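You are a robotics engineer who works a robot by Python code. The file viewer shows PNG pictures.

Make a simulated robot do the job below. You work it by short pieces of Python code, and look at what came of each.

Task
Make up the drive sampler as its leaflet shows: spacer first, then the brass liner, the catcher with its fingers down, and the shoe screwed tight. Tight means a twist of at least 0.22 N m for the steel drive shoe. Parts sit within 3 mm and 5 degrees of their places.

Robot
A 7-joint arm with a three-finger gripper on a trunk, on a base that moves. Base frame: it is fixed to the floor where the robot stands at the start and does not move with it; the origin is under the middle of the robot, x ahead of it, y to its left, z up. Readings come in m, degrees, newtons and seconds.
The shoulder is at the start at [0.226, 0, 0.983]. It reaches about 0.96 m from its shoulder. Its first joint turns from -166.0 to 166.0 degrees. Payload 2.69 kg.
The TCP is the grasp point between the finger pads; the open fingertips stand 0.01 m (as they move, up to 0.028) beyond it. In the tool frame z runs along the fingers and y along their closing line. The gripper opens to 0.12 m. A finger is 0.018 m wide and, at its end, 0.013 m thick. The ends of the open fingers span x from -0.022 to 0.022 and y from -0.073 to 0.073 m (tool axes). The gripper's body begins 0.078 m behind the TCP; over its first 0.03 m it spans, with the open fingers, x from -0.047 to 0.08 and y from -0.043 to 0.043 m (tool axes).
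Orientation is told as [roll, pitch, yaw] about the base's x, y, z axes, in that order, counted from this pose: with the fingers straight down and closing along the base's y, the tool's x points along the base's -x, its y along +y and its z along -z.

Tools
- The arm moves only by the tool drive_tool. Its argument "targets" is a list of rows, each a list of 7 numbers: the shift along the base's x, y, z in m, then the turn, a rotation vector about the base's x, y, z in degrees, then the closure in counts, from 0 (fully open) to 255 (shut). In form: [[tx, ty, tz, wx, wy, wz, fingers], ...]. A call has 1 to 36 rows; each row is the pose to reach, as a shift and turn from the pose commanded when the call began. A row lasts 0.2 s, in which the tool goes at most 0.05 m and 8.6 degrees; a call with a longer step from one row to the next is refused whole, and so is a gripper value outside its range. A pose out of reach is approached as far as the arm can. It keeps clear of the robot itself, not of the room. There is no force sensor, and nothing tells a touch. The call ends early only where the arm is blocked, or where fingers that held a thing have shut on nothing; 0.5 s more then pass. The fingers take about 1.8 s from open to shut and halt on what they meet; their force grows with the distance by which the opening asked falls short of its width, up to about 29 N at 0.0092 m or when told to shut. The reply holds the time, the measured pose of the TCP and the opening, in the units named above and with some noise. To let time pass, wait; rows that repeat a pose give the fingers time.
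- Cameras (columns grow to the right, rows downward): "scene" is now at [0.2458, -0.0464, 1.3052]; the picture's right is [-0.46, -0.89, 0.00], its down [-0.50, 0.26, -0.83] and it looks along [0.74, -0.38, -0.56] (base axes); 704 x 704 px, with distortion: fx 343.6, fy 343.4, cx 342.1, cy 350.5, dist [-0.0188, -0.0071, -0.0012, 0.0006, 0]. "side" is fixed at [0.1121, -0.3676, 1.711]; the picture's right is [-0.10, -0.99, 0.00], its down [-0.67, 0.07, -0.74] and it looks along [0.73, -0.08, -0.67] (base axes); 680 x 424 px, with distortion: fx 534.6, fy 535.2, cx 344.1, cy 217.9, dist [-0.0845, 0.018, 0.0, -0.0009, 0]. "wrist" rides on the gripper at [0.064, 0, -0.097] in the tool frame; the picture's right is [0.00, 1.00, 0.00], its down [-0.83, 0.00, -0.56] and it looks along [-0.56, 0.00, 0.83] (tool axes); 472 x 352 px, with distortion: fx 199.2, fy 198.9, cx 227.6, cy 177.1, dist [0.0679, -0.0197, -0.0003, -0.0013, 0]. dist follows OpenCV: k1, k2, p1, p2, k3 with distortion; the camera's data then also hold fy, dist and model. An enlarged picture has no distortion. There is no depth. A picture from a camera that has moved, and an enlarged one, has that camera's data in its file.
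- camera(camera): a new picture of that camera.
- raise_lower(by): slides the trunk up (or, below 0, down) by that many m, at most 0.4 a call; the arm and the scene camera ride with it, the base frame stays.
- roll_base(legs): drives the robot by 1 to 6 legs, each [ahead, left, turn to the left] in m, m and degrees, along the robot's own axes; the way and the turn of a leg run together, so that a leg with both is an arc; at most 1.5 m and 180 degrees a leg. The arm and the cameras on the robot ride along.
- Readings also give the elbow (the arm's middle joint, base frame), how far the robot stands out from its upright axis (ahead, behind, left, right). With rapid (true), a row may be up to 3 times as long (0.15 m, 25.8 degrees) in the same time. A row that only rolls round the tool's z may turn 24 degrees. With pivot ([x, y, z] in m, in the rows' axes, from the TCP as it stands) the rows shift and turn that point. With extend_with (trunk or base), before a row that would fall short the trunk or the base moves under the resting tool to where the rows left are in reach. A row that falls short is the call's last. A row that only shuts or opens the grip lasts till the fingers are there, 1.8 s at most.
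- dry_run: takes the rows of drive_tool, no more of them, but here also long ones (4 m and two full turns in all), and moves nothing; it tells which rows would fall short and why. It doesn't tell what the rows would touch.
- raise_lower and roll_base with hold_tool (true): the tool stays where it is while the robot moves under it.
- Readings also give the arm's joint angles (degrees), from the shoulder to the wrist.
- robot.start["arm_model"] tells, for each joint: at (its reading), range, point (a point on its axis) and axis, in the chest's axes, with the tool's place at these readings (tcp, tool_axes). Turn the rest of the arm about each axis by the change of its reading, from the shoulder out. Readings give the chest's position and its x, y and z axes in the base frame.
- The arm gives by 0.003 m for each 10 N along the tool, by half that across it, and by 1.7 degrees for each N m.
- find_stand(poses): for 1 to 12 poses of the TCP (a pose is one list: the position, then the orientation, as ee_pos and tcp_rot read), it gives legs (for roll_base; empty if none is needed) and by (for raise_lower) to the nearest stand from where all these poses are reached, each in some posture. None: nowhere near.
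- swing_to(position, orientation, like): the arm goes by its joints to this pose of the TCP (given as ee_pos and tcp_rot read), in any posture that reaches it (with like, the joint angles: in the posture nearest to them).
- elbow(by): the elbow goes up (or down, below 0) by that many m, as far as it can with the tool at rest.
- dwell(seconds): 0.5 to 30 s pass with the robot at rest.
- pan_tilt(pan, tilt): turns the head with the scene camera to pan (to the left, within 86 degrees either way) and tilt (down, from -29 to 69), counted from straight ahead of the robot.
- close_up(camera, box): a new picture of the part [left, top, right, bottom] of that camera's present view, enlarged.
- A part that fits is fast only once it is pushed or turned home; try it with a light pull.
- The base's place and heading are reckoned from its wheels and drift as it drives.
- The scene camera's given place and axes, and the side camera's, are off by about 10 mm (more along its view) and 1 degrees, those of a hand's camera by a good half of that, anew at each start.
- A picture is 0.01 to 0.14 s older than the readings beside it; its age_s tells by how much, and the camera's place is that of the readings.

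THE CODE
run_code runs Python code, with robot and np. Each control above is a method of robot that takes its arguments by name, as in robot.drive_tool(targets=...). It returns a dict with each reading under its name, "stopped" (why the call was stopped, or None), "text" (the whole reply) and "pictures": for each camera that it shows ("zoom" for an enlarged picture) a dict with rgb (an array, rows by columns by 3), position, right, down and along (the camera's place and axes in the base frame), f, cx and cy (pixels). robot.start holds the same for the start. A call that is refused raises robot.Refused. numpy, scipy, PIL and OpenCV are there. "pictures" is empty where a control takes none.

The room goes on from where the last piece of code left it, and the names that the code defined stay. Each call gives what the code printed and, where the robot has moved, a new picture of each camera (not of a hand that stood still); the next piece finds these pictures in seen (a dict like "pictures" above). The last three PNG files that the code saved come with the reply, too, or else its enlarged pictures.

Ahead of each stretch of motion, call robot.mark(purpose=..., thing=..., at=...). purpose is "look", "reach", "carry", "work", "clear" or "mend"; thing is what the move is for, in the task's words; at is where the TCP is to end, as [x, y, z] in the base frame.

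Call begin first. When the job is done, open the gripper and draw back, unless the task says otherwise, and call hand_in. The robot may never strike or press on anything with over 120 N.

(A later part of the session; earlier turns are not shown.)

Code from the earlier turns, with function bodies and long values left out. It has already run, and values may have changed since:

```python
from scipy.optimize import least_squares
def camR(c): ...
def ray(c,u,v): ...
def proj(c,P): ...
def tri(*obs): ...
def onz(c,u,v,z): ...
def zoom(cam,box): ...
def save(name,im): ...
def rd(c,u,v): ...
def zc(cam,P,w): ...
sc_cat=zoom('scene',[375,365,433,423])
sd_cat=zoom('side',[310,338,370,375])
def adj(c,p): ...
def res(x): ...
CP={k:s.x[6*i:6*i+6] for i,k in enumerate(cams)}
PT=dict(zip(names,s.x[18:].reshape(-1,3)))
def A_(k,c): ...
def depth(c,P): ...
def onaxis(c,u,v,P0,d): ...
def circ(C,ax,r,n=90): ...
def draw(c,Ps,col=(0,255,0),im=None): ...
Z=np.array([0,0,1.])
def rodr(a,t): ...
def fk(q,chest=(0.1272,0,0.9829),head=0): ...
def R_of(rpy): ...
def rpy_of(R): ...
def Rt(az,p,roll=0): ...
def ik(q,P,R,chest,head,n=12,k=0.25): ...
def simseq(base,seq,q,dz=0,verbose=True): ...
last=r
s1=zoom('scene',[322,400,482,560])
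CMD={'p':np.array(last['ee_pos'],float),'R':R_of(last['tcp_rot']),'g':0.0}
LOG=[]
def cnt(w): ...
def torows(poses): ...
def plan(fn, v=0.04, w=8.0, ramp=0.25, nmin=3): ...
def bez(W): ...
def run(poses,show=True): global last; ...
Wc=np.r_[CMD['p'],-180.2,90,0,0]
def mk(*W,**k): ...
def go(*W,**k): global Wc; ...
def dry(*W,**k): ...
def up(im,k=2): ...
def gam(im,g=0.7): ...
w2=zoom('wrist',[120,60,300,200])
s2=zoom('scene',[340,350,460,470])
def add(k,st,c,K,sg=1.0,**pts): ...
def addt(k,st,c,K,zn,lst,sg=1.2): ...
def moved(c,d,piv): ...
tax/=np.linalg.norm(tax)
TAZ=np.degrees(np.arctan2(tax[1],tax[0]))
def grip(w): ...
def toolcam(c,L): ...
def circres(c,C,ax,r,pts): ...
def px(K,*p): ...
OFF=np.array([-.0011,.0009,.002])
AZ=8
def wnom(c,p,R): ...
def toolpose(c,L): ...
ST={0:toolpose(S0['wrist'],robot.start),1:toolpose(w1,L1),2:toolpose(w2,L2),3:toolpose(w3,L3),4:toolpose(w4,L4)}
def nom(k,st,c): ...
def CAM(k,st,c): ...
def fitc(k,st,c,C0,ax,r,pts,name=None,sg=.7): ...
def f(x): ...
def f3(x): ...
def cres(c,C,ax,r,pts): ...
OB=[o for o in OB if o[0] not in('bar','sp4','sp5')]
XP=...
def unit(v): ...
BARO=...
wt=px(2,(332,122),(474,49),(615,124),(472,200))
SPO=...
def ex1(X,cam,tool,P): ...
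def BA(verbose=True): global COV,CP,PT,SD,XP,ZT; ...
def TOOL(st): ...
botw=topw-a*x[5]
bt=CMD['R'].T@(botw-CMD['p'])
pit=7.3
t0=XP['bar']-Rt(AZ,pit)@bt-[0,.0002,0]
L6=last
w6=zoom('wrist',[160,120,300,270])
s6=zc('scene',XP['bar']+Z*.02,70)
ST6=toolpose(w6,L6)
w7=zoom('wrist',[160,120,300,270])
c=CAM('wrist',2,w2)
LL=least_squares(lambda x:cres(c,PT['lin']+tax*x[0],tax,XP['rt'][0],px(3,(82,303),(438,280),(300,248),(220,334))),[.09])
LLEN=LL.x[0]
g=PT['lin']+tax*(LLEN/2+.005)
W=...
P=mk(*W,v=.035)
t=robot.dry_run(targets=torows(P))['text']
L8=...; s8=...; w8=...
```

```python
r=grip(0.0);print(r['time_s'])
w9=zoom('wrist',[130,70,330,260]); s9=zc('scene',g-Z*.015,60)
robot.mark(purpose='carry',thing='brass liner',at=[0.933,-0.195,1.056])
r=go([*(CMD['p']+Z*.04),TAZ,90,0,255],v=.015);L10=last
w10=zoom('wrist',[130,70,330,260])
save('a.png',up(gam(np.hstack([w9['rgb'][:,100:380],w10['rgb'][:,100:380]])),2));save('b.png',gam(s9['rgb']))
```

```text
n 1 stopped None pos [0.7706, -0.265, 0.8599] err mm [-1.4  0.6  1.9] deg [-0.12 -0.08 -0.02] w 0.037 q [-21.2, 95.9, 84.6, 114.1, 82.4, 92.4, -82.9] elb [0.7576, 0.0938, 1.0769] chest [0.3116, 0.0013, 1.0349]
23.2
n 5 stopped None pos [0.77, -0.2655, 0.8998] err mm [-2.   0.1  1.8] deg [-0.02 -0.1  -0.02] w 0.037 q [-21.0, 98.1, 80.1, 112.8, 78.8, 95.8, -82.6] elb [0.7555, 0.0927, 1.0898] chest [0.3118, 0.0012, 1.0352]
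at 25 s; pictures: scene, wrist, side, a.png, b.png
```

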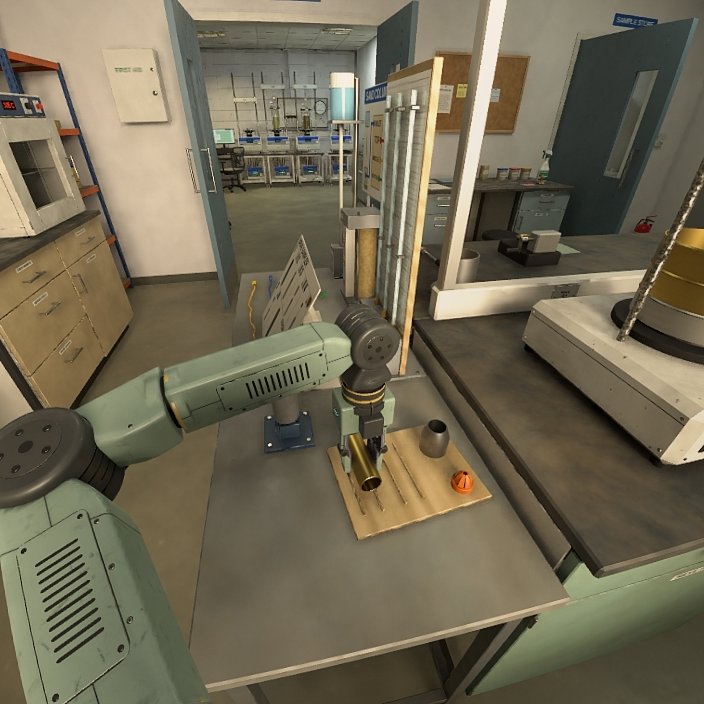

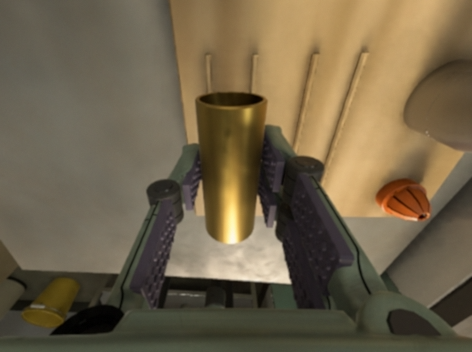

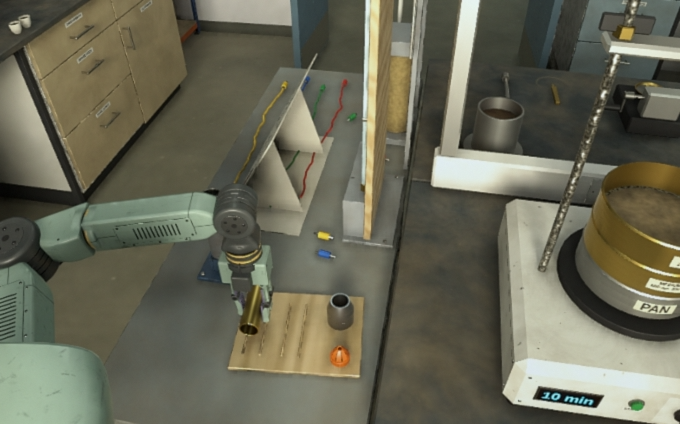

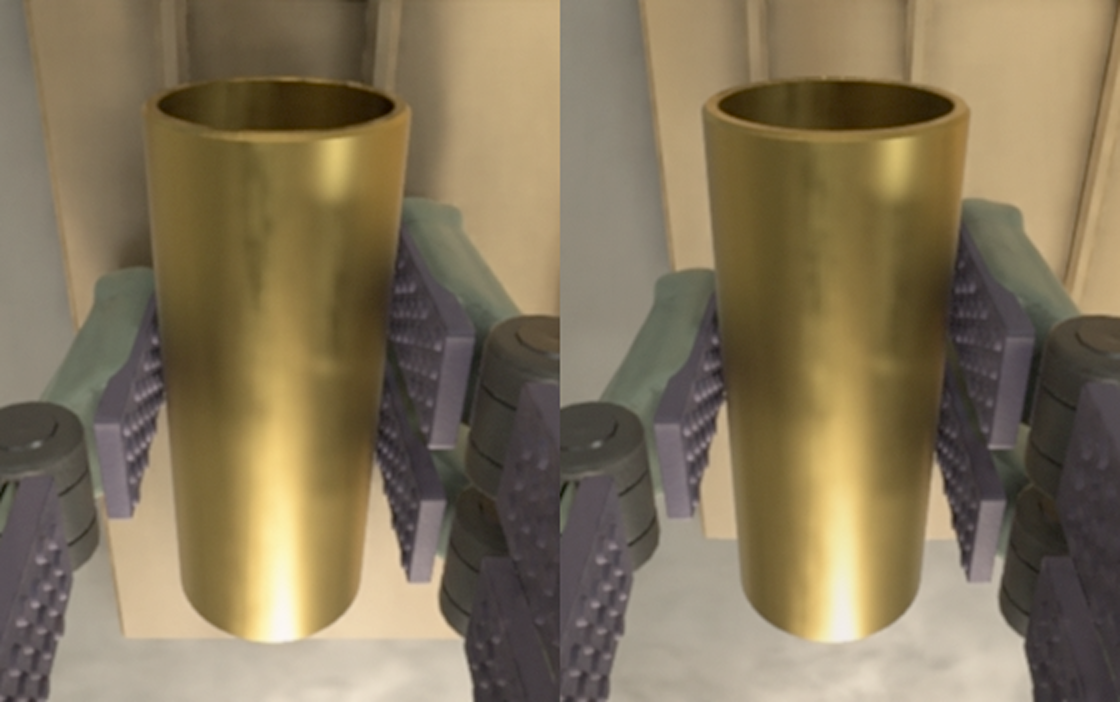

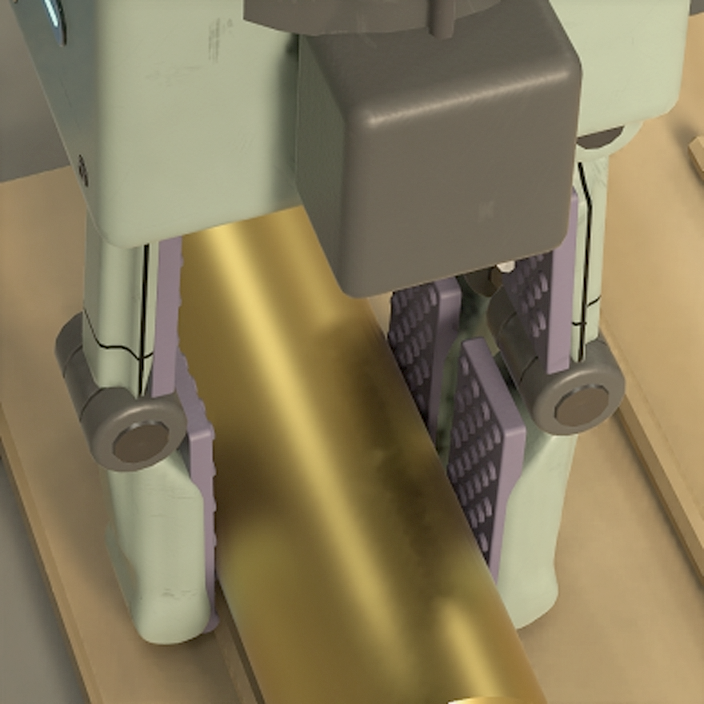

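```python
def TC(c): return adj(wnom(c,np.zeros(3),np.eye(3)),CP['wrist'])
ltop=px(2,(343,108),(476,76),(610,111),(474,141));lbot=px(2,(470,641),(410,621),(532,621))
def fitl(c,t_,b_):
    tc=TC(c);rt=XP['rt'][0]
    def f(x): a=unit([1,x[3],x[4]]);return np.r_[cres(tc,x[:3],a,rt,t_),cres(tc,x[:3]-a*LLEN,a,rt,b_)]
    s=least_squares(f,[.04,0,.011,0,0],x_scale=.01);a=unit([1,*s.x[3:]]);print(s.x,s.x[:3]-a*LLEN,s.fun.round(1));return s.x[:3]-a*LLEN,a
lb,la=fitl(w10,ltop,lbot)
OFFB=np.mean([TOOL(k)[0]-LOG[i][0]['p'] for k,i in[(4,3),(5,4),(6,5)]],0);print(OFFB,[TOOL(k)[0]-LOG[i][0]['p'] for k,i in[(4,3),(5,4),(6,5)]])
tgt=XP['bar']+Z*.009-Rt(AZ,0)@lb-OFFB
W=[[0.78,-0.262,1.0,TAZ+3,70,0,255],[0.86,-0.22,1.135,3,15,0,255],[*tgt,AZ,0,0,255]]
P=mk(*W,v=.03,w=7); print(np.array([np.r_[p,p+R@lb] for p,R,_ in P]).round(3))
t=robot.dry_run(targets=torows(P))['text'];print(t)
if 'every row' in t:
    go(*W,v=.03,w=7);L11=last
    w11=zoom('wrist',[130,70,330,260]);w11b=zoom('wrist',[180,195,280,275]); s11=zc('scene',XP['bar']+Z*.045,80); d11=zc('side',XP['bar']+Z*.05,120);ST[11]=toolpose(w11,L11)
    save('a.png',up(gam(np.vstack([w11['rgb'],w11b['rgb']])),2));save('b.png',up(gam(s11['rgb'])));save('c.png',gam(d11['rgb']));print(w11['rgb'].shape)
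```

```text
[ 0.0408  0.      0.0109  0.0021 -0.0117] [-0.0518 -0.0002  0.012 ] [-0.4  0.4 -0.4  0.2  0.7 -0.2 -0.2]
[-0.0004  0.0008  0.0017] [array([0.0001, 0.0012, 0.0015]), array([-0.0007,  0.0003,  0.0015]), array([-0.0005,  0.001 ,  0.002 ])]
[[ 0.772 -0.265  0.902  0.722 -0.256  0.889]
 [ 0.774 -0.265  0.915  0.723 -0.256  0.9  ]
 [ 0.776 -0.264  0.935  0.727 -0.255  0.916]
 [ 0.781 -0.261  0.963  0.734 -0.254  0.938]
 [ 0.787 -0.258  0.989  0.744 -0.252  0.959]
 [ 0.795 -0.254  1.013  0.755 -0.25   0.978]
 [ 0.803 -0.25   1.034  0.768 -0.247  0.994]
 [ 0.812 -0.245  1.053  0.782 -0.243  1.01 ]
 [ 0.822 -0.24   1.07   0.797 -0.239  1.024]
 [ 0.833 -0.235  1.085  0.814 -0.234  1.036]
 [ 0.846 -0.228  1.097  0.833 -0.228  1.046]
 [ 0.862 -0.222  1.105  0.855 -0.222  1.052]
 [ 0.88  -0.214  1.108  0.88  -0.214  1.055]
 [ 0.902 -0.206  1.104  0.907 -0.206  1.051]
 [ 0.92  -0.2    1.097  0.929 -0.199  1.045]
 [ 0.931 -0.197  1.091  0.942 -0.195  1.039]
 [ 0.934 -0.195  1.089  0.946 -0.194  1.037]]
every row is in reach
n 17 stopped None pos [0.9322, -0.1961, 1.0917] err mm [-1.7 -0.7  2.5] deg [-0.19  0.23  0.2 ] w 0.037 q [-27.8, 115.2, 92.1, 129.3, 155.9, 105.6, -108.1] elb [0.7165, 0.1229, 1.1862] chest [0.3118, 0.0012, 1.0353]
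(351, 472, 3)
at 29 s; pictures: scene, wrist, side, a.png, b.png, c.png
```

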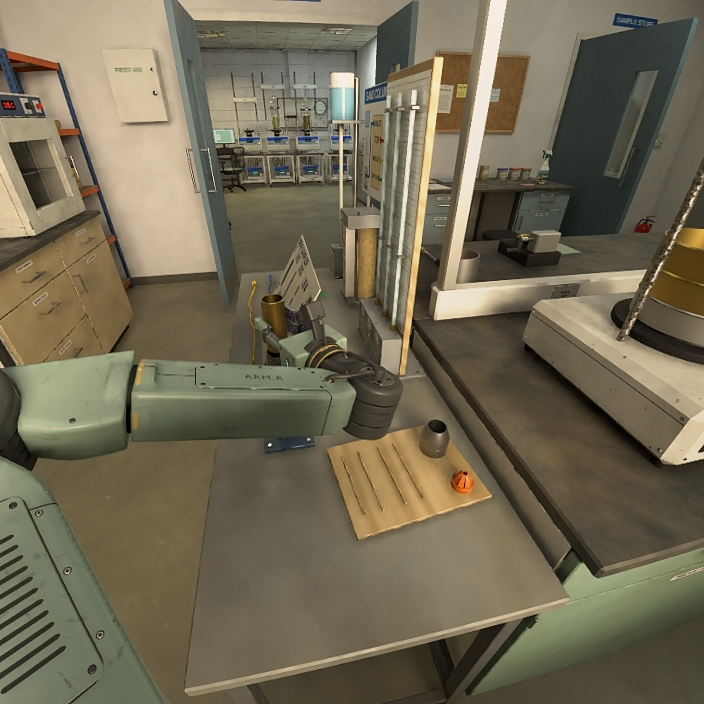

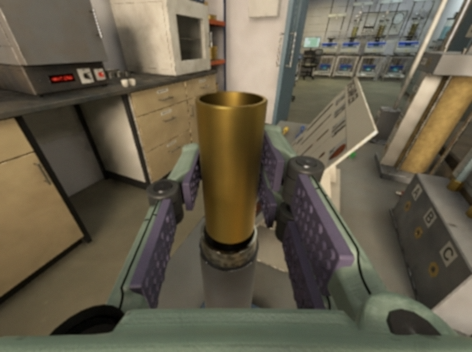

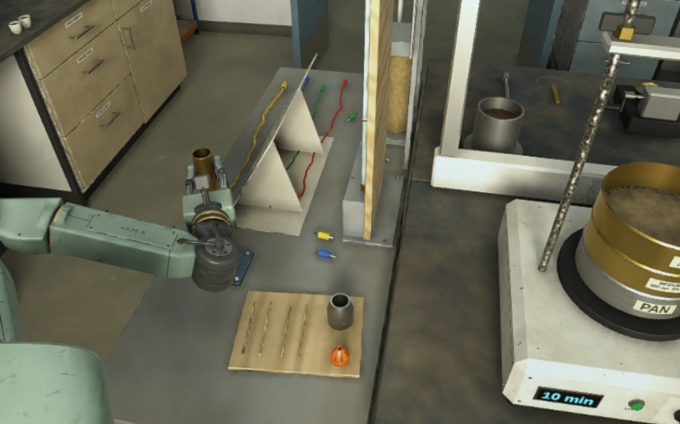

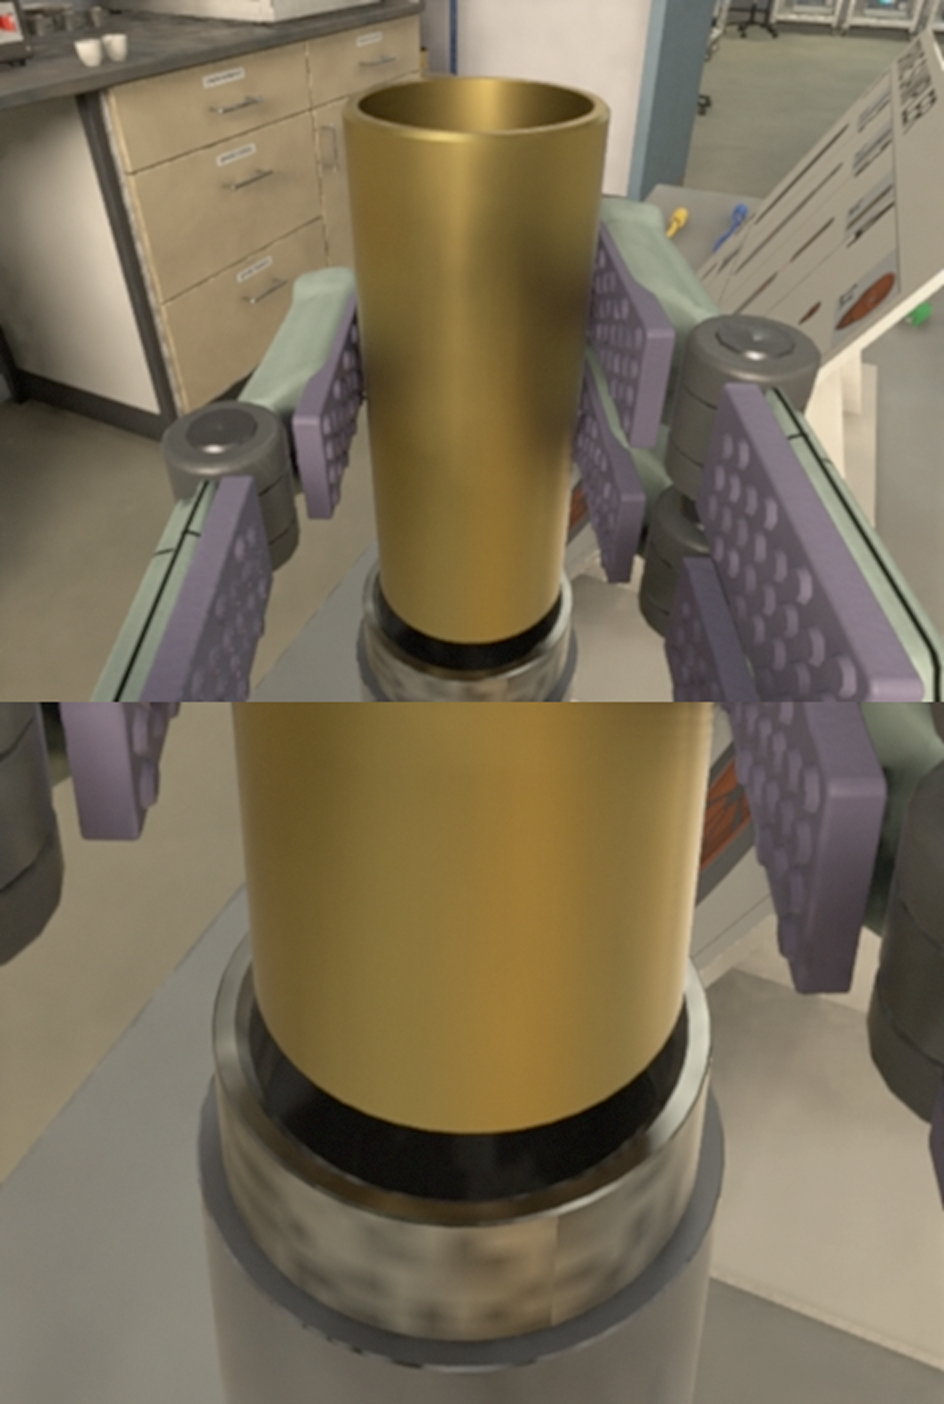

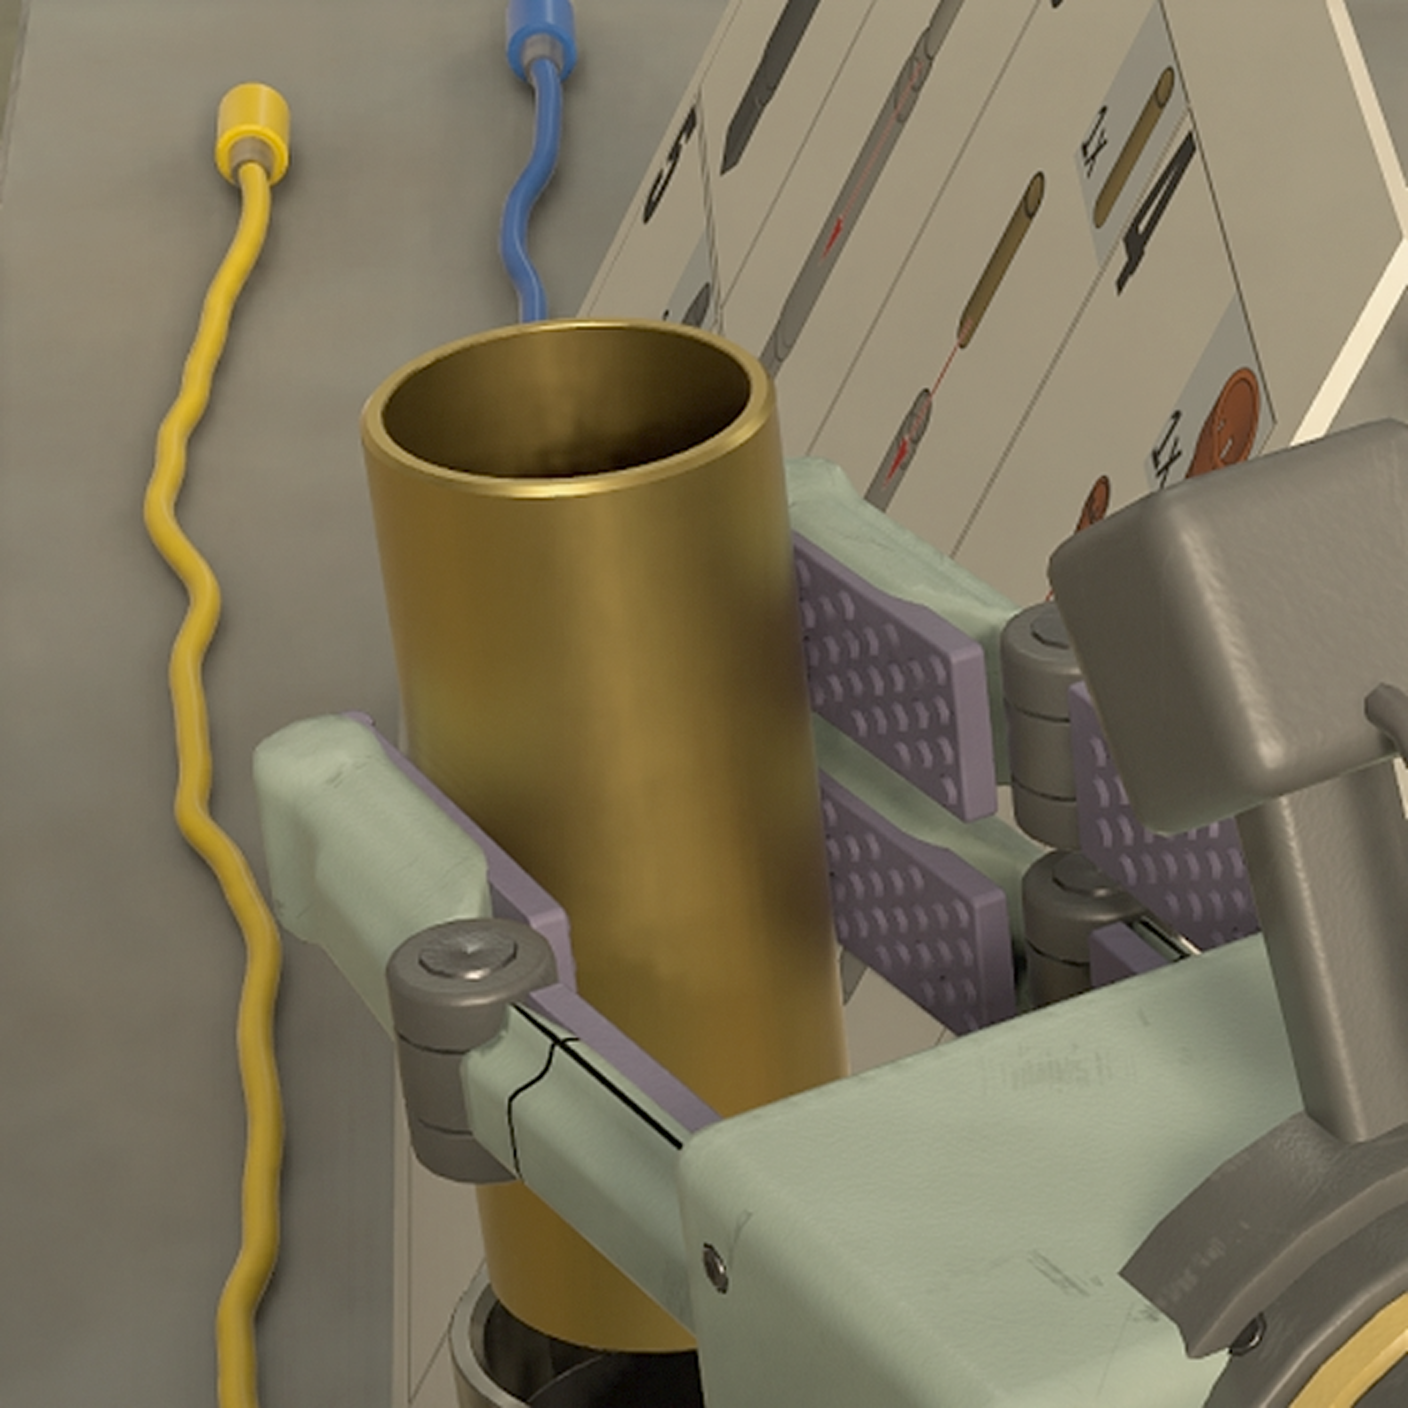

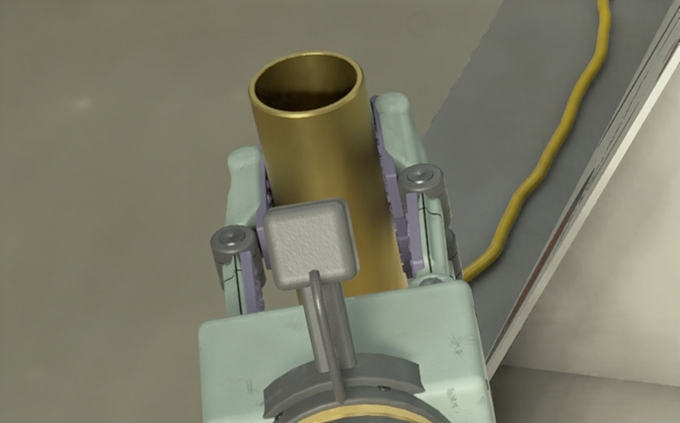

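```python
def pxo(K,ox,oy,*p): return px(K,*[(u-ox,v-oy) for u,v in p])
BARO+=[('wrist',11,w11b,pxo(2,0,702,(212,1035),(713,1040),(462,1225),(243,942),(700,980)),1),('scene',11,s11,px(2,(449,1340),(478,1280),(470,1388)),1.5)]
XP['li']=np.array([.0408,0,.0109,0,-.01,LLEN])
LIO=[('wrist',11,w11,px(2,(343,108),(476,76),(610,111),(474,141)),.6,0),('wrist',11,w11b,pxo(2,0,702,(470,1134),(330,1094),(610,1096),(270,1036),(672,1036)),1,1),
('scene',11,s11,px(2,(360,430),(600,318),(775,392),(545,499)),1,0),('scene',11,s11,px(2,(660,1352),(560,1336),(505,1305)),1,1),('side',11,d11,px(1,(248,92),(310,51),(364,78),(300,119)),1,0)]
def ex2(X,cam,tool,P):
    x=X['li'];r=[]
    for k,st,c,p,sg,e in LIO:
        p0,R=tool(st);a=R@unit([1,x[3],x[4]]);r.append(cres(cam(k,st,c),p0+R@x[:3]-a*x[5]*e,a,X['rt'][0],p)/sg)
    return np.r_[np.concatenate(r),(x[5]-LLEN)/.0007]
EX=[ex1,ex2];BA()
p0,R=TOOL(11);x=XP['li'];a=R@unit([1,x[3],x[4]]);botw=p0+R@x[:3]-a*x[5];print(a,botw,(XP['bar']-botw)*1000,(p0-CMD['p'])*1000)
```

```text
112.62189629080937 [-0.0026  0.002  -0.0029] {'z67': np.float64(0.02228375937544426)} {'bar': array([ 0.9453, -0.1928,  1.0303]), 'rn': array([0.0226]), 'rt': array([0.0187]), 'sp': array([ 0.0127, -0.0001,  0.0157, -0.0043, -0.1263,  0.0492]), 'sp3': array([ 0.0129, -0.0003,  0.0121]), 'li': array([ 0.0409, -0.    ,  0.0101, -0.0006, -0.0081,  0.0924])}
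scene [  5.67 -19.05   6.16   0.25   0.06   0.21]
side [-2.28  5.26  8.74  0.08  0.19  0.35]
wrist [-1.78  1.25 -1.96  0.51  0.01 -0.11]
('wrist', 0) [ 0.05  0.04  0.14 -0.02 -0.02  0.02]
('wrist', 1) [ 0.14  0.73  0.27  0.05 -0.04 -0.02]
('wrist', 2) [-0.25  0.12 -0.22  0.   -0.    0.  ]
('wrist', 3) [ 0.14 -0.78 -0.34 -0.01  0.01 -0.01]
('wrist', 4) [-0.46  0.78  0.18 -0.03  0.01  0.02]
('wrist', 5) [-0.04 -0.67  0.14  0.04 -0.05 -0.  ]
('wrist', 6) [ 0.19 -0.28  0.17 -0.01 -0.04 -0.  ]
('wrist', 11) [ 0.15  0.14 -0.42 -0.01 -0.02  0.  ]
([], [array([-0.2, -0.1, -2.5, -1. , -1.9,  1.6,  1. , -3.2, -2.7,  0.9,  0.7, -0.3, -0.4,  2.1,  3.7,  1.1,  1.6,  1. ,  0.5,  0.1, -2. , -0.9,  1.6,
        1.5, -2. ,  1. ,  0.6, -0.5,  0.5, -0.2,  1. ,  1. , -0.7, -0.4, -0.3, -0.1, -1.1, -0.1, -0.8,  0.6, -0.7, -0.3,  1. ,  1.5,  0.6, -0.8,
        0.6, -0.7, -0.3, -2.1,  0.4, -3.2, -0.6, -1.2, -0.9,  0.1,  0.7, -0.5,  0.5,  1.3,  0.8, -0. , -1.3, -1.2,  0.1,  1.5,  0.3, -0.8, -0.8,
        0.6, -0.7, -0.3,  0.7,  1.2,  0.7,  1.2,  0.6,  0.3,  0.6,  1.3, -1.1,  0.8,  0.3, -1.2,  0. , -0.3, -0.3,  0.2,  1.9,  1.3,  2.5,  0.4,
        0.2,  0.9,  1.2,  1. , -0.4, -0.4,  2.2, -0.6, -0.3, -1.2]), array([-1.7,  1.1, -1.3,  0.6, -0.2,  0. , -0.3,  1.6,  1.3,  0.8,  0.6, -0. ,  0.7,  0.1, -1.1,  0.4, -0.5,  0.6,  0.6,  1. , -0.3])])
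[-0.0045  0.0053  1.    ] [ 0.9434 -0.1936  1.0394] [ 1.8716  0.8615 -9.1143] [-1.1068  0.5474  1.6809]
at 29 s; pictures: none, as the robot has not moved
```

```python
t0=CMD['p']+[.0017,.00075,-.0091]
go([*(t0+Z*.006),AZ,0.2,0,255],[*(t0+Z*.002),AZ,0.2,0,255],[*(t0-Z*.026),AZ,0.2,0,255],v=.005);L12=last
w12=zoom('wrist',[130,70,330,260]);save('a.png',up(gam(w12['rgb']),2))
```

```text
n 11 stopped None pos [0.9339, -0.1949, 1.0551] err mm [-1.7 -0.3  1. ] deg [-0.15  0.04  0.1 ] w 0.037 q [-26.1, 112.6, 97.2, 129.8, 159.8, 107.0, -110.7] elb [0.7274, 0.1157, 1.1687] chest [0.3119, 0.0011, 1.0352]
at 31 s; pictures: scene, wrist, side, a.png
```

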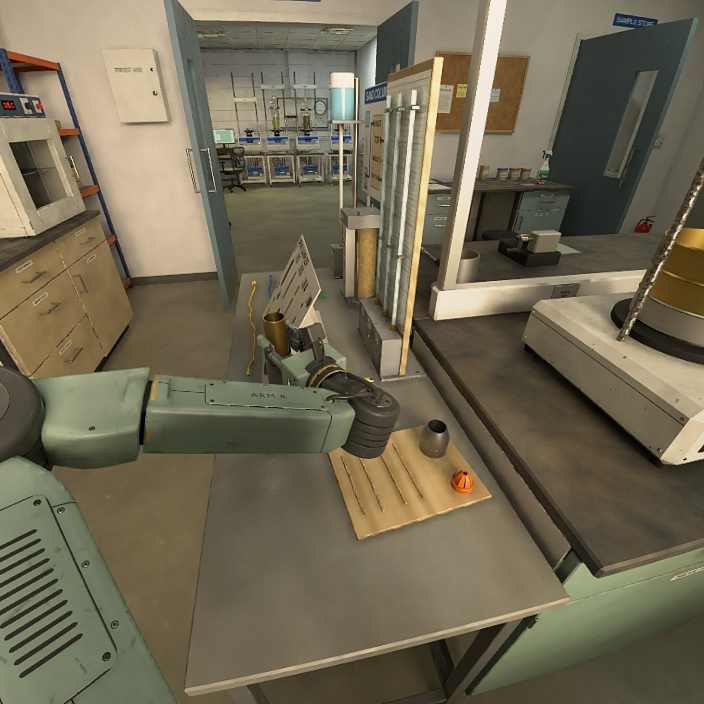

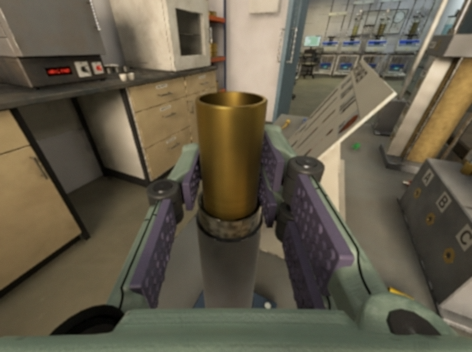

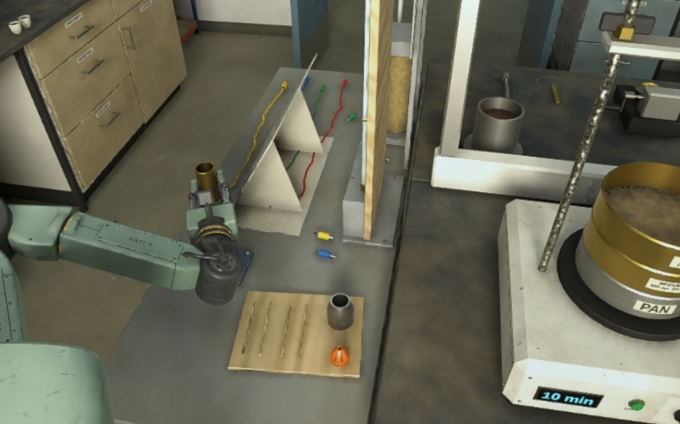

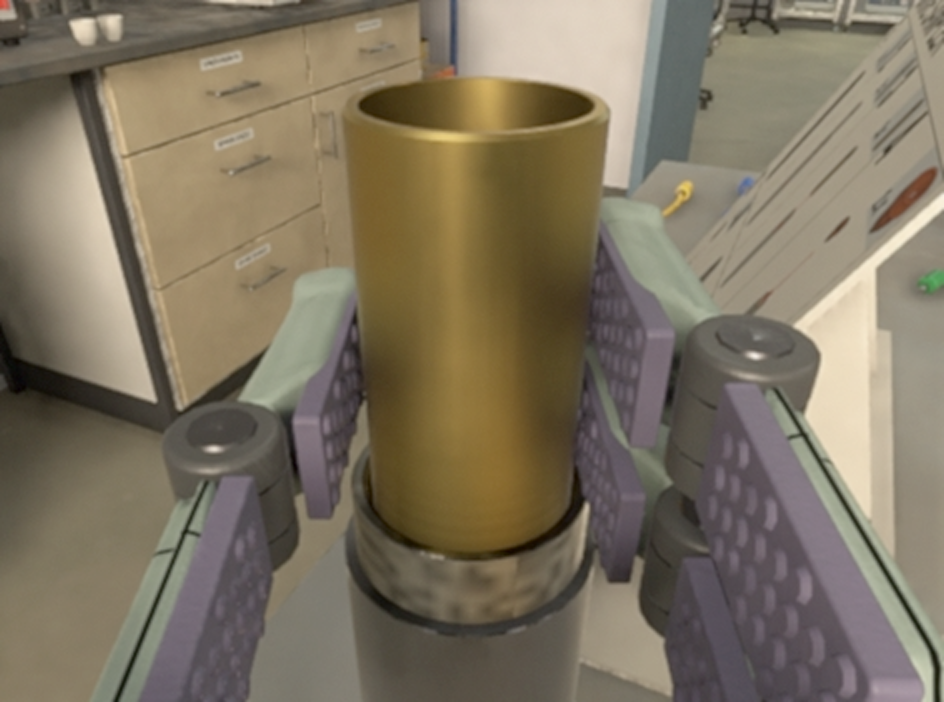

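```python
robot.mark(purpose='clear',thing='brass liner',at=list(map(float,last['ee_pos'])))
grip(0.058);L13=last
w13=zoom('wrist',[175,155,285,250]);save('a.png',up(gam(w13['rgb'],.6),2));ST[13]=toolpose(w13,L13)
s13=zc('scene',PT['cat']-Z*.015,50);save('b.png',s13['rgb'])
```

```text
n 1 stopped None pos [0.934, -0.1949, 1.0552] err mm [-1.6 -0.3  1.1] deg [-0.17  0.03  0.2 ] w 0.0579 q [-26.1, 112.6, 97.2, 129.7, 159.8, 107.0, -110.7] elb [0.7274, 0.1157, 1.1687] chest [0.3117, 0.0012, 1.0353]
at 32 s; pictures: scene, wrist, side, a.png, b.png
```

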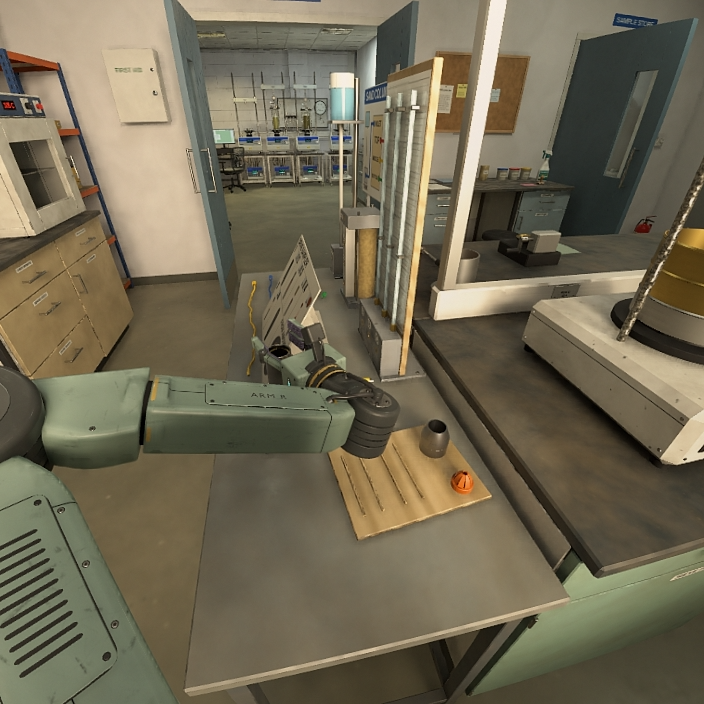

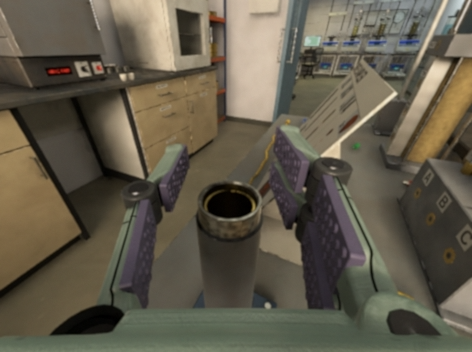

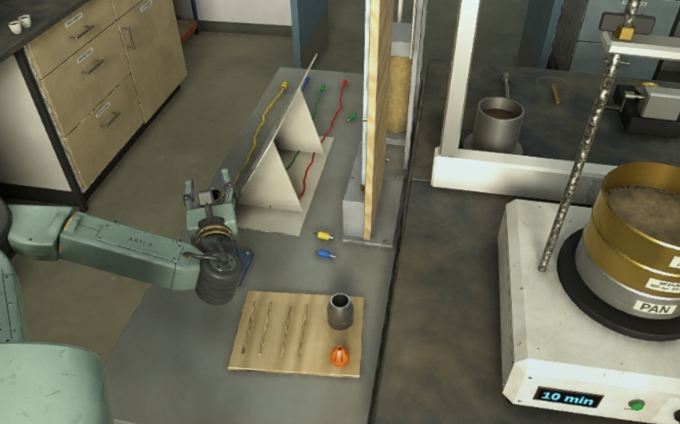

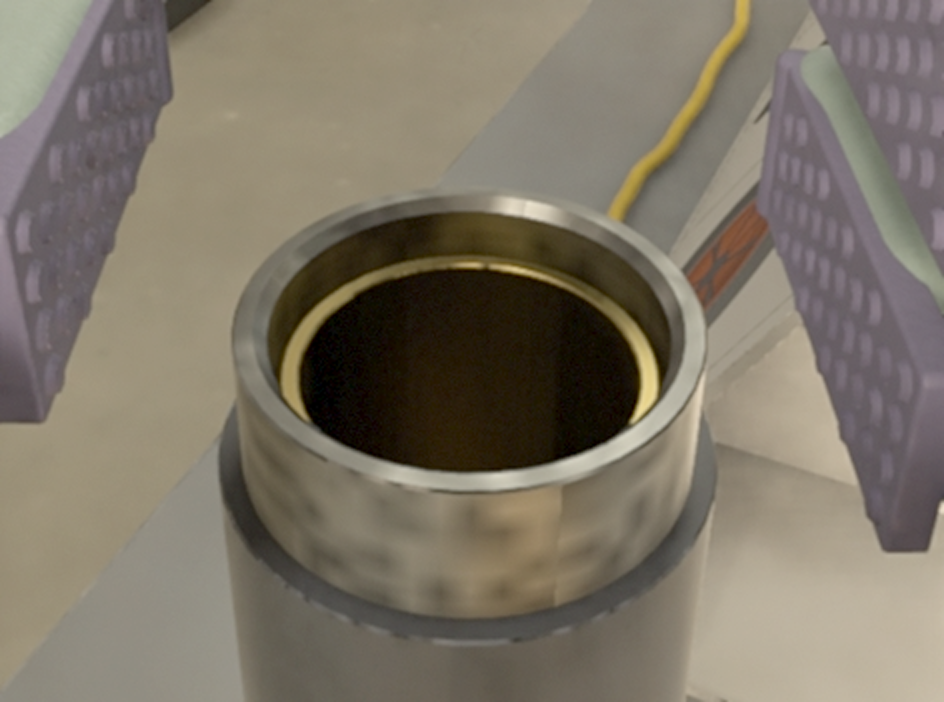

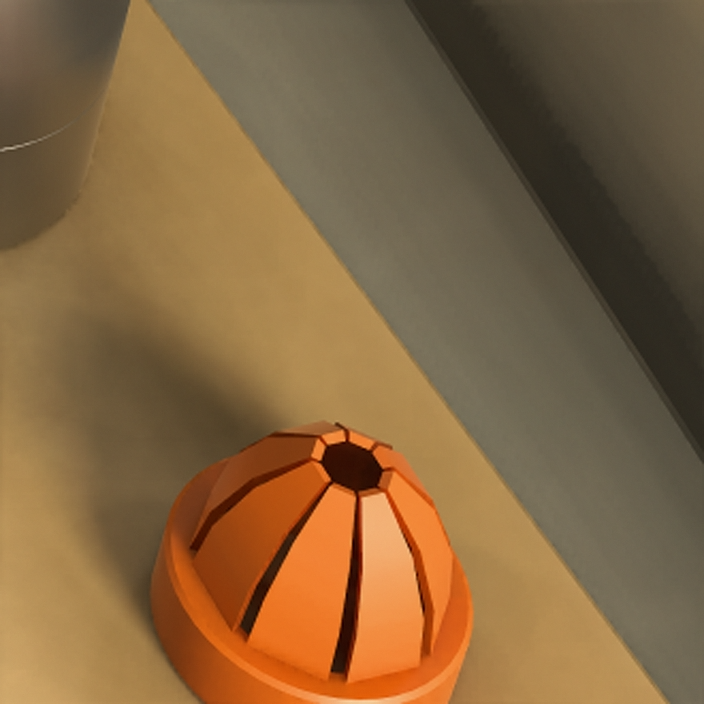

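```python
BARO+=[('wrist',13,w13,px(2,(231,335),(470,188),(708,335),(468,492)),1)]
hw=.029
addt('wrist',6,nom('wrist',6,w7),2,'z58',[(.009,-hw,270,120),(-.009,-hw,282,222),(.022,hw,688,31),(.004,hw,673,148),(-.004,hw,666,199),(-.022,hw,653,296)])
ST[8]=toolpose(w8,L8)
addt('scene',8,s8,1,'z58',[(.022,hw,392,408),(.004,hw,420,446),(-.022,hw,447,517),(-.009,-hw,243,533)],2)
add('scene',8,s8,1,1.3,r2n=(469,679),r3n=(605,637),r3f=(528,278),tFL=(131,308),bNR=(25,253),lin=(390,606))
def ex3(X,cam,tool,P):
    c=cam('wrist',8,w8);rt=X['rt'][0];r=[cres(c,P['lin']+tax*X['li'][5],tax,rt,px(2,(341,106),(474,74),(606,109),(472,141))),cres(c,P['lin'],tax,rt,px(2,(468,642),(408,621),(530,621)))]
    b=np.r_[P['cat'][:2],X['ca'][0]];rc,hc=X['ca'][1:]
    c=cam('side',0,sd_cat);r+=[cres(c,b,Z,rc,px(1,(345,333),(280,315),(410,316))),cres(c,b+Z*hc,Z,rc,px(1,(232,205),(460,205),(345,298)))]
    c=cam('scene',0,sc_cat);r+=[cres(c,b,Z,rc,px(1,(340,498),(270,480),(400,485))),cres(c,b+Z*hc,Z,rc,px(1,(225,365),(448,385),(345,452)))]
    return np.concatenate(r)/1.3
XP['ca']=np.array([.83,.0187,.011]);EX=[ex1,ex2,ex3];BA(False)
print(XP,ZT,PT['cat'],PT['tFL'],PT['r3n'],PT['r4n'],PT['sht'])
c=CAM('wrist',13,w13)
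s=least_squares(lambda x:cres(c,x[:3],Z,x[3],px(2,(299,378),(470,267),(641,380),(310,420),(630,425))).tolist()+cres(c,x[:3],Z,XP['rt'][0]-.0003,px(2,(280,378),(470,256),(660,378))).tolist()+[(x[0]-XP['bar'][0])/.001],np.r_[XP['bar']-Z*.006,.0168],x_scale=.01);print('liner top',s.x,s.x[:3]-XP['bar'])
s=least_squares(lambda x:cres(c,XP['bar']-Z*x[0],Z,x[1],px(2,(219,460),(718,460),(468,646))),[.015,.025],x_scale=.01);print('shoulder',s.x)
s=least_squares(lambda x:cres(c,XP['bar'],Z,x[0],px(2,(268,335),(671,335),(470,211))),[.02],x_scale=.01);print('bore',s.x)
mid=(PT['r3n']+PT['r4n'])/2
for d_,e_ in[(.05,20),(.08,20),(.1,20)]:
    q_=mid+tax*d_
    simseq((0.184,0.0035,0),[-10.6,('cat',.682,-.421,.86,TAZ,100),('lay',q_[0]-.022,q_[1]+.004,.86,TAZ,20),('re',q_[0]+.015,q_[1],.87,TAZ,130),('cins',.935,-.193,1.06,TAZ,69)],np.array(L8['joint angles']),dz=0.052)
```

```text
{'bar': array([ 0.9453, -0.1931,  1.0304]), 'rn': array([0.0226]), 'rt': array([0.0187]), 'sp': array([ 0.013 ,  0.0001,  0.0158, -0.0023, -0.1285,  0.0493]), 'sp3': array([ 0.0131, -0.0001,  0.0122]), 'li': array([ 0.0412,  0.0003,  0.01  ,  0.0021, -0.0096,  0.0924]), 'ca': array([0.8297, 0.019 , 0.0104])} {'z58': np.float64(0.024817808089982556), 'z67': np.float64(0.022554443872606512)} [ 0.6763 -0.4207  0.8627] [ 0.8661 -0.2411  0.8249] [ 0.6934 -0.31    0.8323] [ 0.6868 -0.3429  0.8323] [ 0.7684 -0.4314  0.8878]
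liner top [ 0.9447 -0.1933  1.0245  0.0167] [-0.0006 -0.0002 -0.0059]
shoulder [0.0162 0.0252]
bore [0.0191]
cat      [  6.  99.  90.  96.  71.  89. -91.] marg 24 err 0.000 elbz 1.09 [ 0.76 -0.07  1.09]
lay      [  15.  112.  119.  138.  138.  112. -145.] marg 3 err 0.000 elbz 1.11 [ 0.73 -0.11  1.15]
re       [ -1.  97.  96.  75.  46. 103. -66.] marg 9 err 0.000 elbz 1.07 [ 0.77 -0.03  1.07]
cins     [-30. 110.  71.  96.  86.  95. -59.] marg 13 err 0.000 elbz 1.10 [0.72 0.14 1.17]
cat      [  6.  99.  90.  96.  71.  89. -91.] marg 24 err 0.000 elbz 1.09 [ 0.76 -0.07  1.09]
lay      [  10.  111.  119.  136.  143.  109. -140.] marg 6 err 0.000 elbz 1.11 [ 0.74 -0.09  1.15]
re       [  3.  97.  98.  66.  46. 106. -61.] marg 9 err 0.000 elbz 1.07 [ 0.77 -0.05  1.07]
cins     [-30. 110.  71.  96.  86.  95. -59.] marg 12 err 0.000 elbz 1.10 [0.72 0.14 1.17]
cat      [  6.  99.  90.  96.  71.  89. -91.] marg 24 err 0.000 elbz 1.09 [ 0.76 -0.07  1.09]
lay      [   8.  110.  118.  134.  145.  107. -136.] marg 8 err 0.000 elbz 1.11 [ 0.75 -0.08  1.14]
re       [  5.  97. 100.  60.  46. 108. -58.] marg 7 err 0.000 elbz 1.07 [ 0.76 -0.06  1.07]
cins     [-30. 110.  71.  96.  86.  95. -59.] marg 10 err 0.000 elbz 1.10 [0.72 0.14 1.17]
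at 32 s; pictures: none, as the robot has not moved
```

```python
BA()
print(SD['scene',8],SD['scene',2],SD['scene',1])
print(s8['position'],s2['position'],s1['position'],s8['along'],s2['along'],s1['along'])
```

```text
1710.4781897732792 [ 0.0023  0.017  -0.022 ] {'z58': np.float64(0.024851979785373852), 'z67': np.float64(0.022613180043612607)} {'bar': array([ 0.9455, -0.1931,  1.0303]), 'rn': array([0.0226]), 'rt': array([0.0188]), 'sp': array([ 0.0129,  0.0001,  0.0159, -0.002 , -0.1285,  0.0493]), 'sp3': array([ 0.0131, -0.0001,  0.0124]), 'li': array([ 0.0412,  0.0004,  0.0102,  0.0022, -0.0102,  0.0925]), 'ca': array([0.8296, 0.019 , 0.0104])}
scene [ 17.79 -18.42   7.44   0.29  -1.11  -0.19]
side [ 0.59  3.7   6.58 -0.02  0.09  0.42]
wrist [-0.98  1.29 -2.07  0.63 -0.23 -0.1 ]
('wrist', 0) [ 0.23 -0.02  0.59 -0.04 -0.09  0.06]
('wrist', 1) [0.33 1.25 0.57 0.11 0.06 0.07]
('wrist', 2) [-0.91 -0.55 -0.26  0.06 -0.   -0.08]
('wrist', 3) [ 0.24 -0.53 -0.2  -0.01  0.02 -0.01]
('wrist', 4) [-0.64  0.52  0.2  -0.05  0.   -0.05]
('wrist', 5) [-0.17 -0.93  0.13  0.04 -0.05 -0.01]
('wrist', 6) [ 0.12 -0.46  0.09 -0.02 -0.04 -0.  ]
('wrist', 8) [ 0.49  0.89 -1.19  0.05  0.02 -0.04]
('wrist', 11) [-0.03 -0.16 -0.35 -0.01 -0.02 -0.  ]
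('wrist', 13) [ 0.32  0.2   0.33  0.   -0.02  0.  ]
([(('r3n', 'scene', 0), array([-2.9, -0.4])), (('r3f', 'scene', 0), array([11.4, -4.2])), (('r3f', 'side', 0), array([ 9.4, -0.8])), (('lin', 'scene', 0), array([-4.1,  2.1])), (('lin', 'side', 0), array([-2.6,  0. ])), (('tFL', 'wrist', 1), array([ 2.9, -1.1])), (('bNR', 'wrist', 1), array([ 0.2, -2.1])), (('r2n', 'scene', 1), array([-2.6, -0.8])), (('r3n', 'scene', 1), array([-2.4, -0.6])), (('r3f', 'scene', 1), array([ 9.6, -2.3])), (('r4f', 'scene', 1), array([ 3.4, -0.3])), (('lin', 'scene', 1), array([-4.7, -1.1])), (('tFL', 'scene', 1), array([-2.9,  1.5])), (('bNR', 'scene', 1), array([-3.4,  2.1])), (('tFL', 'side', 0), array([-4.1,  1.9])), (('r3f', 'wrist', 2), array([10.5,  4.3])), (('r3n', 'wrist', 2), array([-2. , -1.5])), (('tFL', 'wrist', 2), array([-3.5, -1.1])), (('tFR', 'wrist', 2), array([-1.5, -2.7])), (('r2n', 'scene', 8), array([ 6.2, -0.9])), (('r3n', 'scene', 8), array([9., 1.])), (('r3f', 'scene', 8), array([-42.2,  11.8])), (('tFL', 'scene', 8), array([ 8.4, -3.7])), (('bNR', 'scene', 8), array([ 3. , -3.8])), (('lin', 'scene', 8), array([ 4.3, -0.8])), (((0.022, 0.029), 'scene', 8), array([ 5. , -4.1])), (((-0.022, 0.029), 'scene', 8), array([2.5, 1.3])), (((-0.009, -0.029), 'scene', 8), array([ 3.5, -1.9]))], [array([-0.4, -0.1, -2.5, -0.9, -1.9,  1.8,  1.1, -2.7, -2.7,  0.9,  0.2, -0.2, -0.2,  1.1,  4.7,  1.6,  1.3,  0.9,  0.4,  0. , -2. , -1. ,  1.8,
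        1.6, -2.1,  1.4,  0.5, -0.4,  0.1, -0.2,  0.8,  0.9, -0.7, -0.3, -0.4,  0.1, -0.6, -0.2,  0.4, -0.7,  0.4, -0.3, -0.8,  0.6, -0.7, -0.4,
        1. ,  1.5,  0.6, -0.8,  0.6, -0.7, -0.4, -2.2,  0.2, -3. , -0.4, -1.1, -0.9,  0.3,  0.3, -0.6,  0.6,  1.5,  1. ,  0.1, -1.4, -1. , -0.3,
        1.6,  0.3, -0.8, -0.8,  0.6, -0.7, -0.4,  0.7,  1.2,  0.7,  1.4,  0.6,  0.5,  0.6,  1.5, -0.8,  0.8,  0.3, -0.9, -0. , -0.2, -0.5, -0. ,
        2.2,  1.2,  2.8,  0.9, -0.4,  0.8,  1. ,  0. ,  0.7, -0.4,  2.4, -0.4, -0.4, -0.8]), array([-1.7,  1. , -1.5,  0.6, -0.2, -0. , -0.3,  1.5,  1.3,  0.6,  0.7,  0.2,  1. ,  0.2, -1. ,  0.6, -0.3,  1. ,  0.5,  0.4, -0.1]), array([ 1.9,  1.2, -3.1,  1.4,  0.6,  0.8, -1.9, -0.1,  0.2,  0. ,  0. , -0.3, -0.2,  0.6,  0.2, -1. , -1. ,  1.3,  0.4])])
[ 0.0016 -0.0023 -0.0039  0.0034  0.0011  0.0113] [-0.0003  0.0001 -0.0002  0.0004  0.0004 -0.0005] [-0.0013  0.0027  0.0019  0.0023 -0.0005 -0.0041]
[ 0.4313 -0.0461  1.3569] [ 0.4313 -0.0462  1.3568] [ 0.431  -0.0462  1.3568] [ 0.736  -0.3821 -0.5589] [ 0.736  -0.3821 -0.5589] [ 0.7358 -0.3821 -0.5592]
at 32 s; pictures: none, as the robot has not moved
```

```python
OB=[(('r4f',)+o[1:] if (o[0]=='r3f' and o[2]==8) else o) for o in OB]
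BA();print(PT['cat'],PT['tFL'],PT['r3n'],PT['r4n'],PT['sht'],PT['lin'])
```

```text
141.78475306453336 [-0.0027  0.0024 -0.003 ] {'z58': np.float64(0.02455620064173344), 'z67': np.float64(0.022773932216361443)} {'bar': array([ 0.9455, -0.1927,  1.0303]), 'rn': array([0.0226]), 'rt': array([0.0187]), 'sp': array([ 0.0129, -0.0002,  0.016 , -0.0041, -0.1266,  0.0492]), 'sp3': array([ 0.0131, -0.0003,  0.0124]), 'li': array([ 0.0411, -0.    ,  0.0103, -0.0001, -0.0079,  0.0924]), 'ca': array([0.8305, 0.019 , 0.0104])}
scene [  5.89 -18.94   6.16   0.26   0.03   0.25]
side [-2.07  6.01  7.96  0.11  0.18  0.4 ]
wrist [-1.8   0.95 -1.94  0.51  0.01 -0.08]
('wrist', 0) [ 0.05  0.08  0.14 -0.02 -0.02  0.02]
('wrist', 1) [ 0.15  0.9   0.31  0.07 -0.05 -0.02]
('wrist', 2) [-0.11  0.35 -0.21  0.02 -0.01  0.  ]
('wrist', 3) [ 0.25 -0.58 -0.41 -0.    0.01 -0.01]
('wrist', 4) [-0.52  0.77  0.06 -0.03  0.    0.02]
('wrist', 5) [-0.1  -0.68  0.04  0.04 -0.05 -0.  ]
('wrist', 6) [ 0.11 -0.28  0.09 -0.01 -0.04 -0.  ]
('wrist', 8) [-0.32 -0.95  0.15  0.    0.03 -0.02]
('wrist', 11) [ 0.09  0.12 -0.52 -0.01 -0.03  0.  ]
('wrist', 13) [ 0.33  0.36  0.27  0.01 -0.02  0.  ]
([(((0.022, 0.029), 'scene', 8), array([ 0.4, -3. ])), (((0.004, 0.029), 'scene', 8), array([-3. ,  1.2]))], [array([-0.2, -0.1, -2.5, -1. , -1.9,  1.6,  0.9, -3.1, -2.8,  1. ,  0.8, -0.3, -0.4,  2.2,  3.6,  0.9,  1.8,  1. ,  0.5,  0.1, -2.1, -0.9,  1.6,
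        1.5, -2. ,  1.1,  0.6, -0.5,  0.5, -0.3,  1. ,  1. , -0.7, -0.4, -0.3, -0.2, -1. , -0.3,  0.5, -0.8,  0.6, -0.4, -0.8,  0.6, -0.6, -0.4,
        1. ,  1.5,  0.6, -0.8,  0.6, -0.6, -0.4, -2.1,  0.3, -3.2, -0.6, -1.1, -0.8,  0.2,  0.7, -0.5,  0.4,  1.3,  0.9,  0. , -1.2, -1.1,  0.2,
        1.5,  0.2, -0.9, -0.8,  0.6, -0.6, -0.4,  0.6,  1.2,  0.7,  1.2,  0.6,  0.3,  0.6,  1.3, -1.1,  0.8,  0.3, -1.1,  0. , -0.3, -0.3,  0.2,
        2.1,  1.1,  2.6,  0.5,  0.1,  1. ,  1.1,  1. , -0.3, -0.3,  2.1, -0.5, -0.3, -1.2]), array([-1.7,  1.1, -1.3,  0.5, -0.2, -0. , -0.3,  1.5,  1.3,  0.7,  0.7, -0. ,  0.8,  0.1, -1.1,  0.5, -0.4,  0.7,  0.6,  1. , -0.3]), array([-0.5,  1.3, -0.7,  1.1,  0.7, -0.3, -0.6, -0.2,  0.1, -0.1,  0. , -0.2, -0.2,  0.6,  0.5, -1. , -0.6,  1.1,  0.4])])
[ 0.6764 -0.4199  0.8634] [ 0.8651 -0.2436  0.8281] [ 0.6933 -0.3103  0.8322] [ 0.6873 -0.3426  0.8322] [ 0.7685 -0.4311  0.8878] [ 0.7207 -0.2549  0.8487]
at 32 s; pictures: none, as the robot has not moved
```

```python
ZTRAY=0.830; ZTIP=0.0248
OFF=np.array([-.0011,.0008,.0019])
Rg=Rt(TAZ,100); g=np.r_[PT['cat'][:2],0]-Rg@[0,0,ZTIP-.0025]; g[2]=ZTRAY+.0014-(Rg@[.022,0,ZTIP])[2]; print(g)
gg=cnt(.056)
W=[[0.86,-0.215,1.09,3,25,0,gg],[*(g-OFF+[0.01,0.01,.13]),TAZ,98,0,gg],[*(g-OFF+[0.002,0,.04]),TAZ,100,0,gg],[*(g-OFF),TAZ,100,0,gg]]
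P=mk(*W,v=.035);print(np.array([p for p,R,_ in P]).round(3))
t=robot.dry_run(targets=torows(P))['text'];print(t)
if 'every row' in t:
    robot.mark(purpose='reach',thing='catcher',at=list(map(float,g)))
    r=go(*W,v=.035);L14=last
    def zc(cam,P,w):
        c=robot.camera(camera=cam)['pictures'][cam]
        u,v=proj(A_(cam,c),np.array(P))[0]; H,W_=c['rgb'].shape[:2]; h=w*H/W_
        l=np.clip(u-w/2,0,W_-w); t=np.clip(v-h/2,0,H-h)
        return zoom(cam,[l,t,l+w,t+h])
    w14=zoom('wrist',[160,105,300,215]); s14=zc('scene',g-Z*.015,60); d14=zc('side',g-Z*.015,80);ST[14]=toolpose(w14,L14)
    save('a.png',up(gam(w14['rgb']),2));save('b.png',gam(s14['rgb']));save('c.png',gam(d14['rgb']))
```

```text
[ 0.6802 -0.4206  0.8596]
[[ 0.932 -0.196  1.056]
 [ 0.922 -0.199  1.06 ]
 [ 0.906 -0.205  1.065]
 [ 0.885 -0.217  1.068]
 [ 0.864 -0.23   1.069]
 [ 0.843 -0.246  1.066]
 [ 0.824 -0.263  1.061]
 [ 0.804 -0.282  1.054]
 [ 0.786 -0.302  1.045]
 [ 0.768 -0.323  1.034]
 [ 0.749 -0.344  1.022]
 [ 0.731 -0.365  1.008]
 [ 0.713 -0.387  0.991]
 [ 0.695 -0.407  0.968]
 [ 0.687 -0.417  0.936]
 [ 0.684 -0.42   0.903]
 [ 0.682 -0.421  0.878]
 [ 0.682 -0.421  0.863]
 [ 0.681 -0.421  0.858]]
every row is in reach
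n 19 stopped None pos [0.6813, -0.4196, 0.8601] err mm [0.  1.8 2.4] deg [ 0.14 -0.33 -0.15] w 0.0548 q [5.6, 94.4, 85.5, 96.8, 75.4, 93.6, -92.7] elb [0.7657, -0.0674, 1.0663] chest [0.3108, 0.0005, 1.034]
at 36 s; pictures: scene, wrist, side, a.png, b.png, c.png
```

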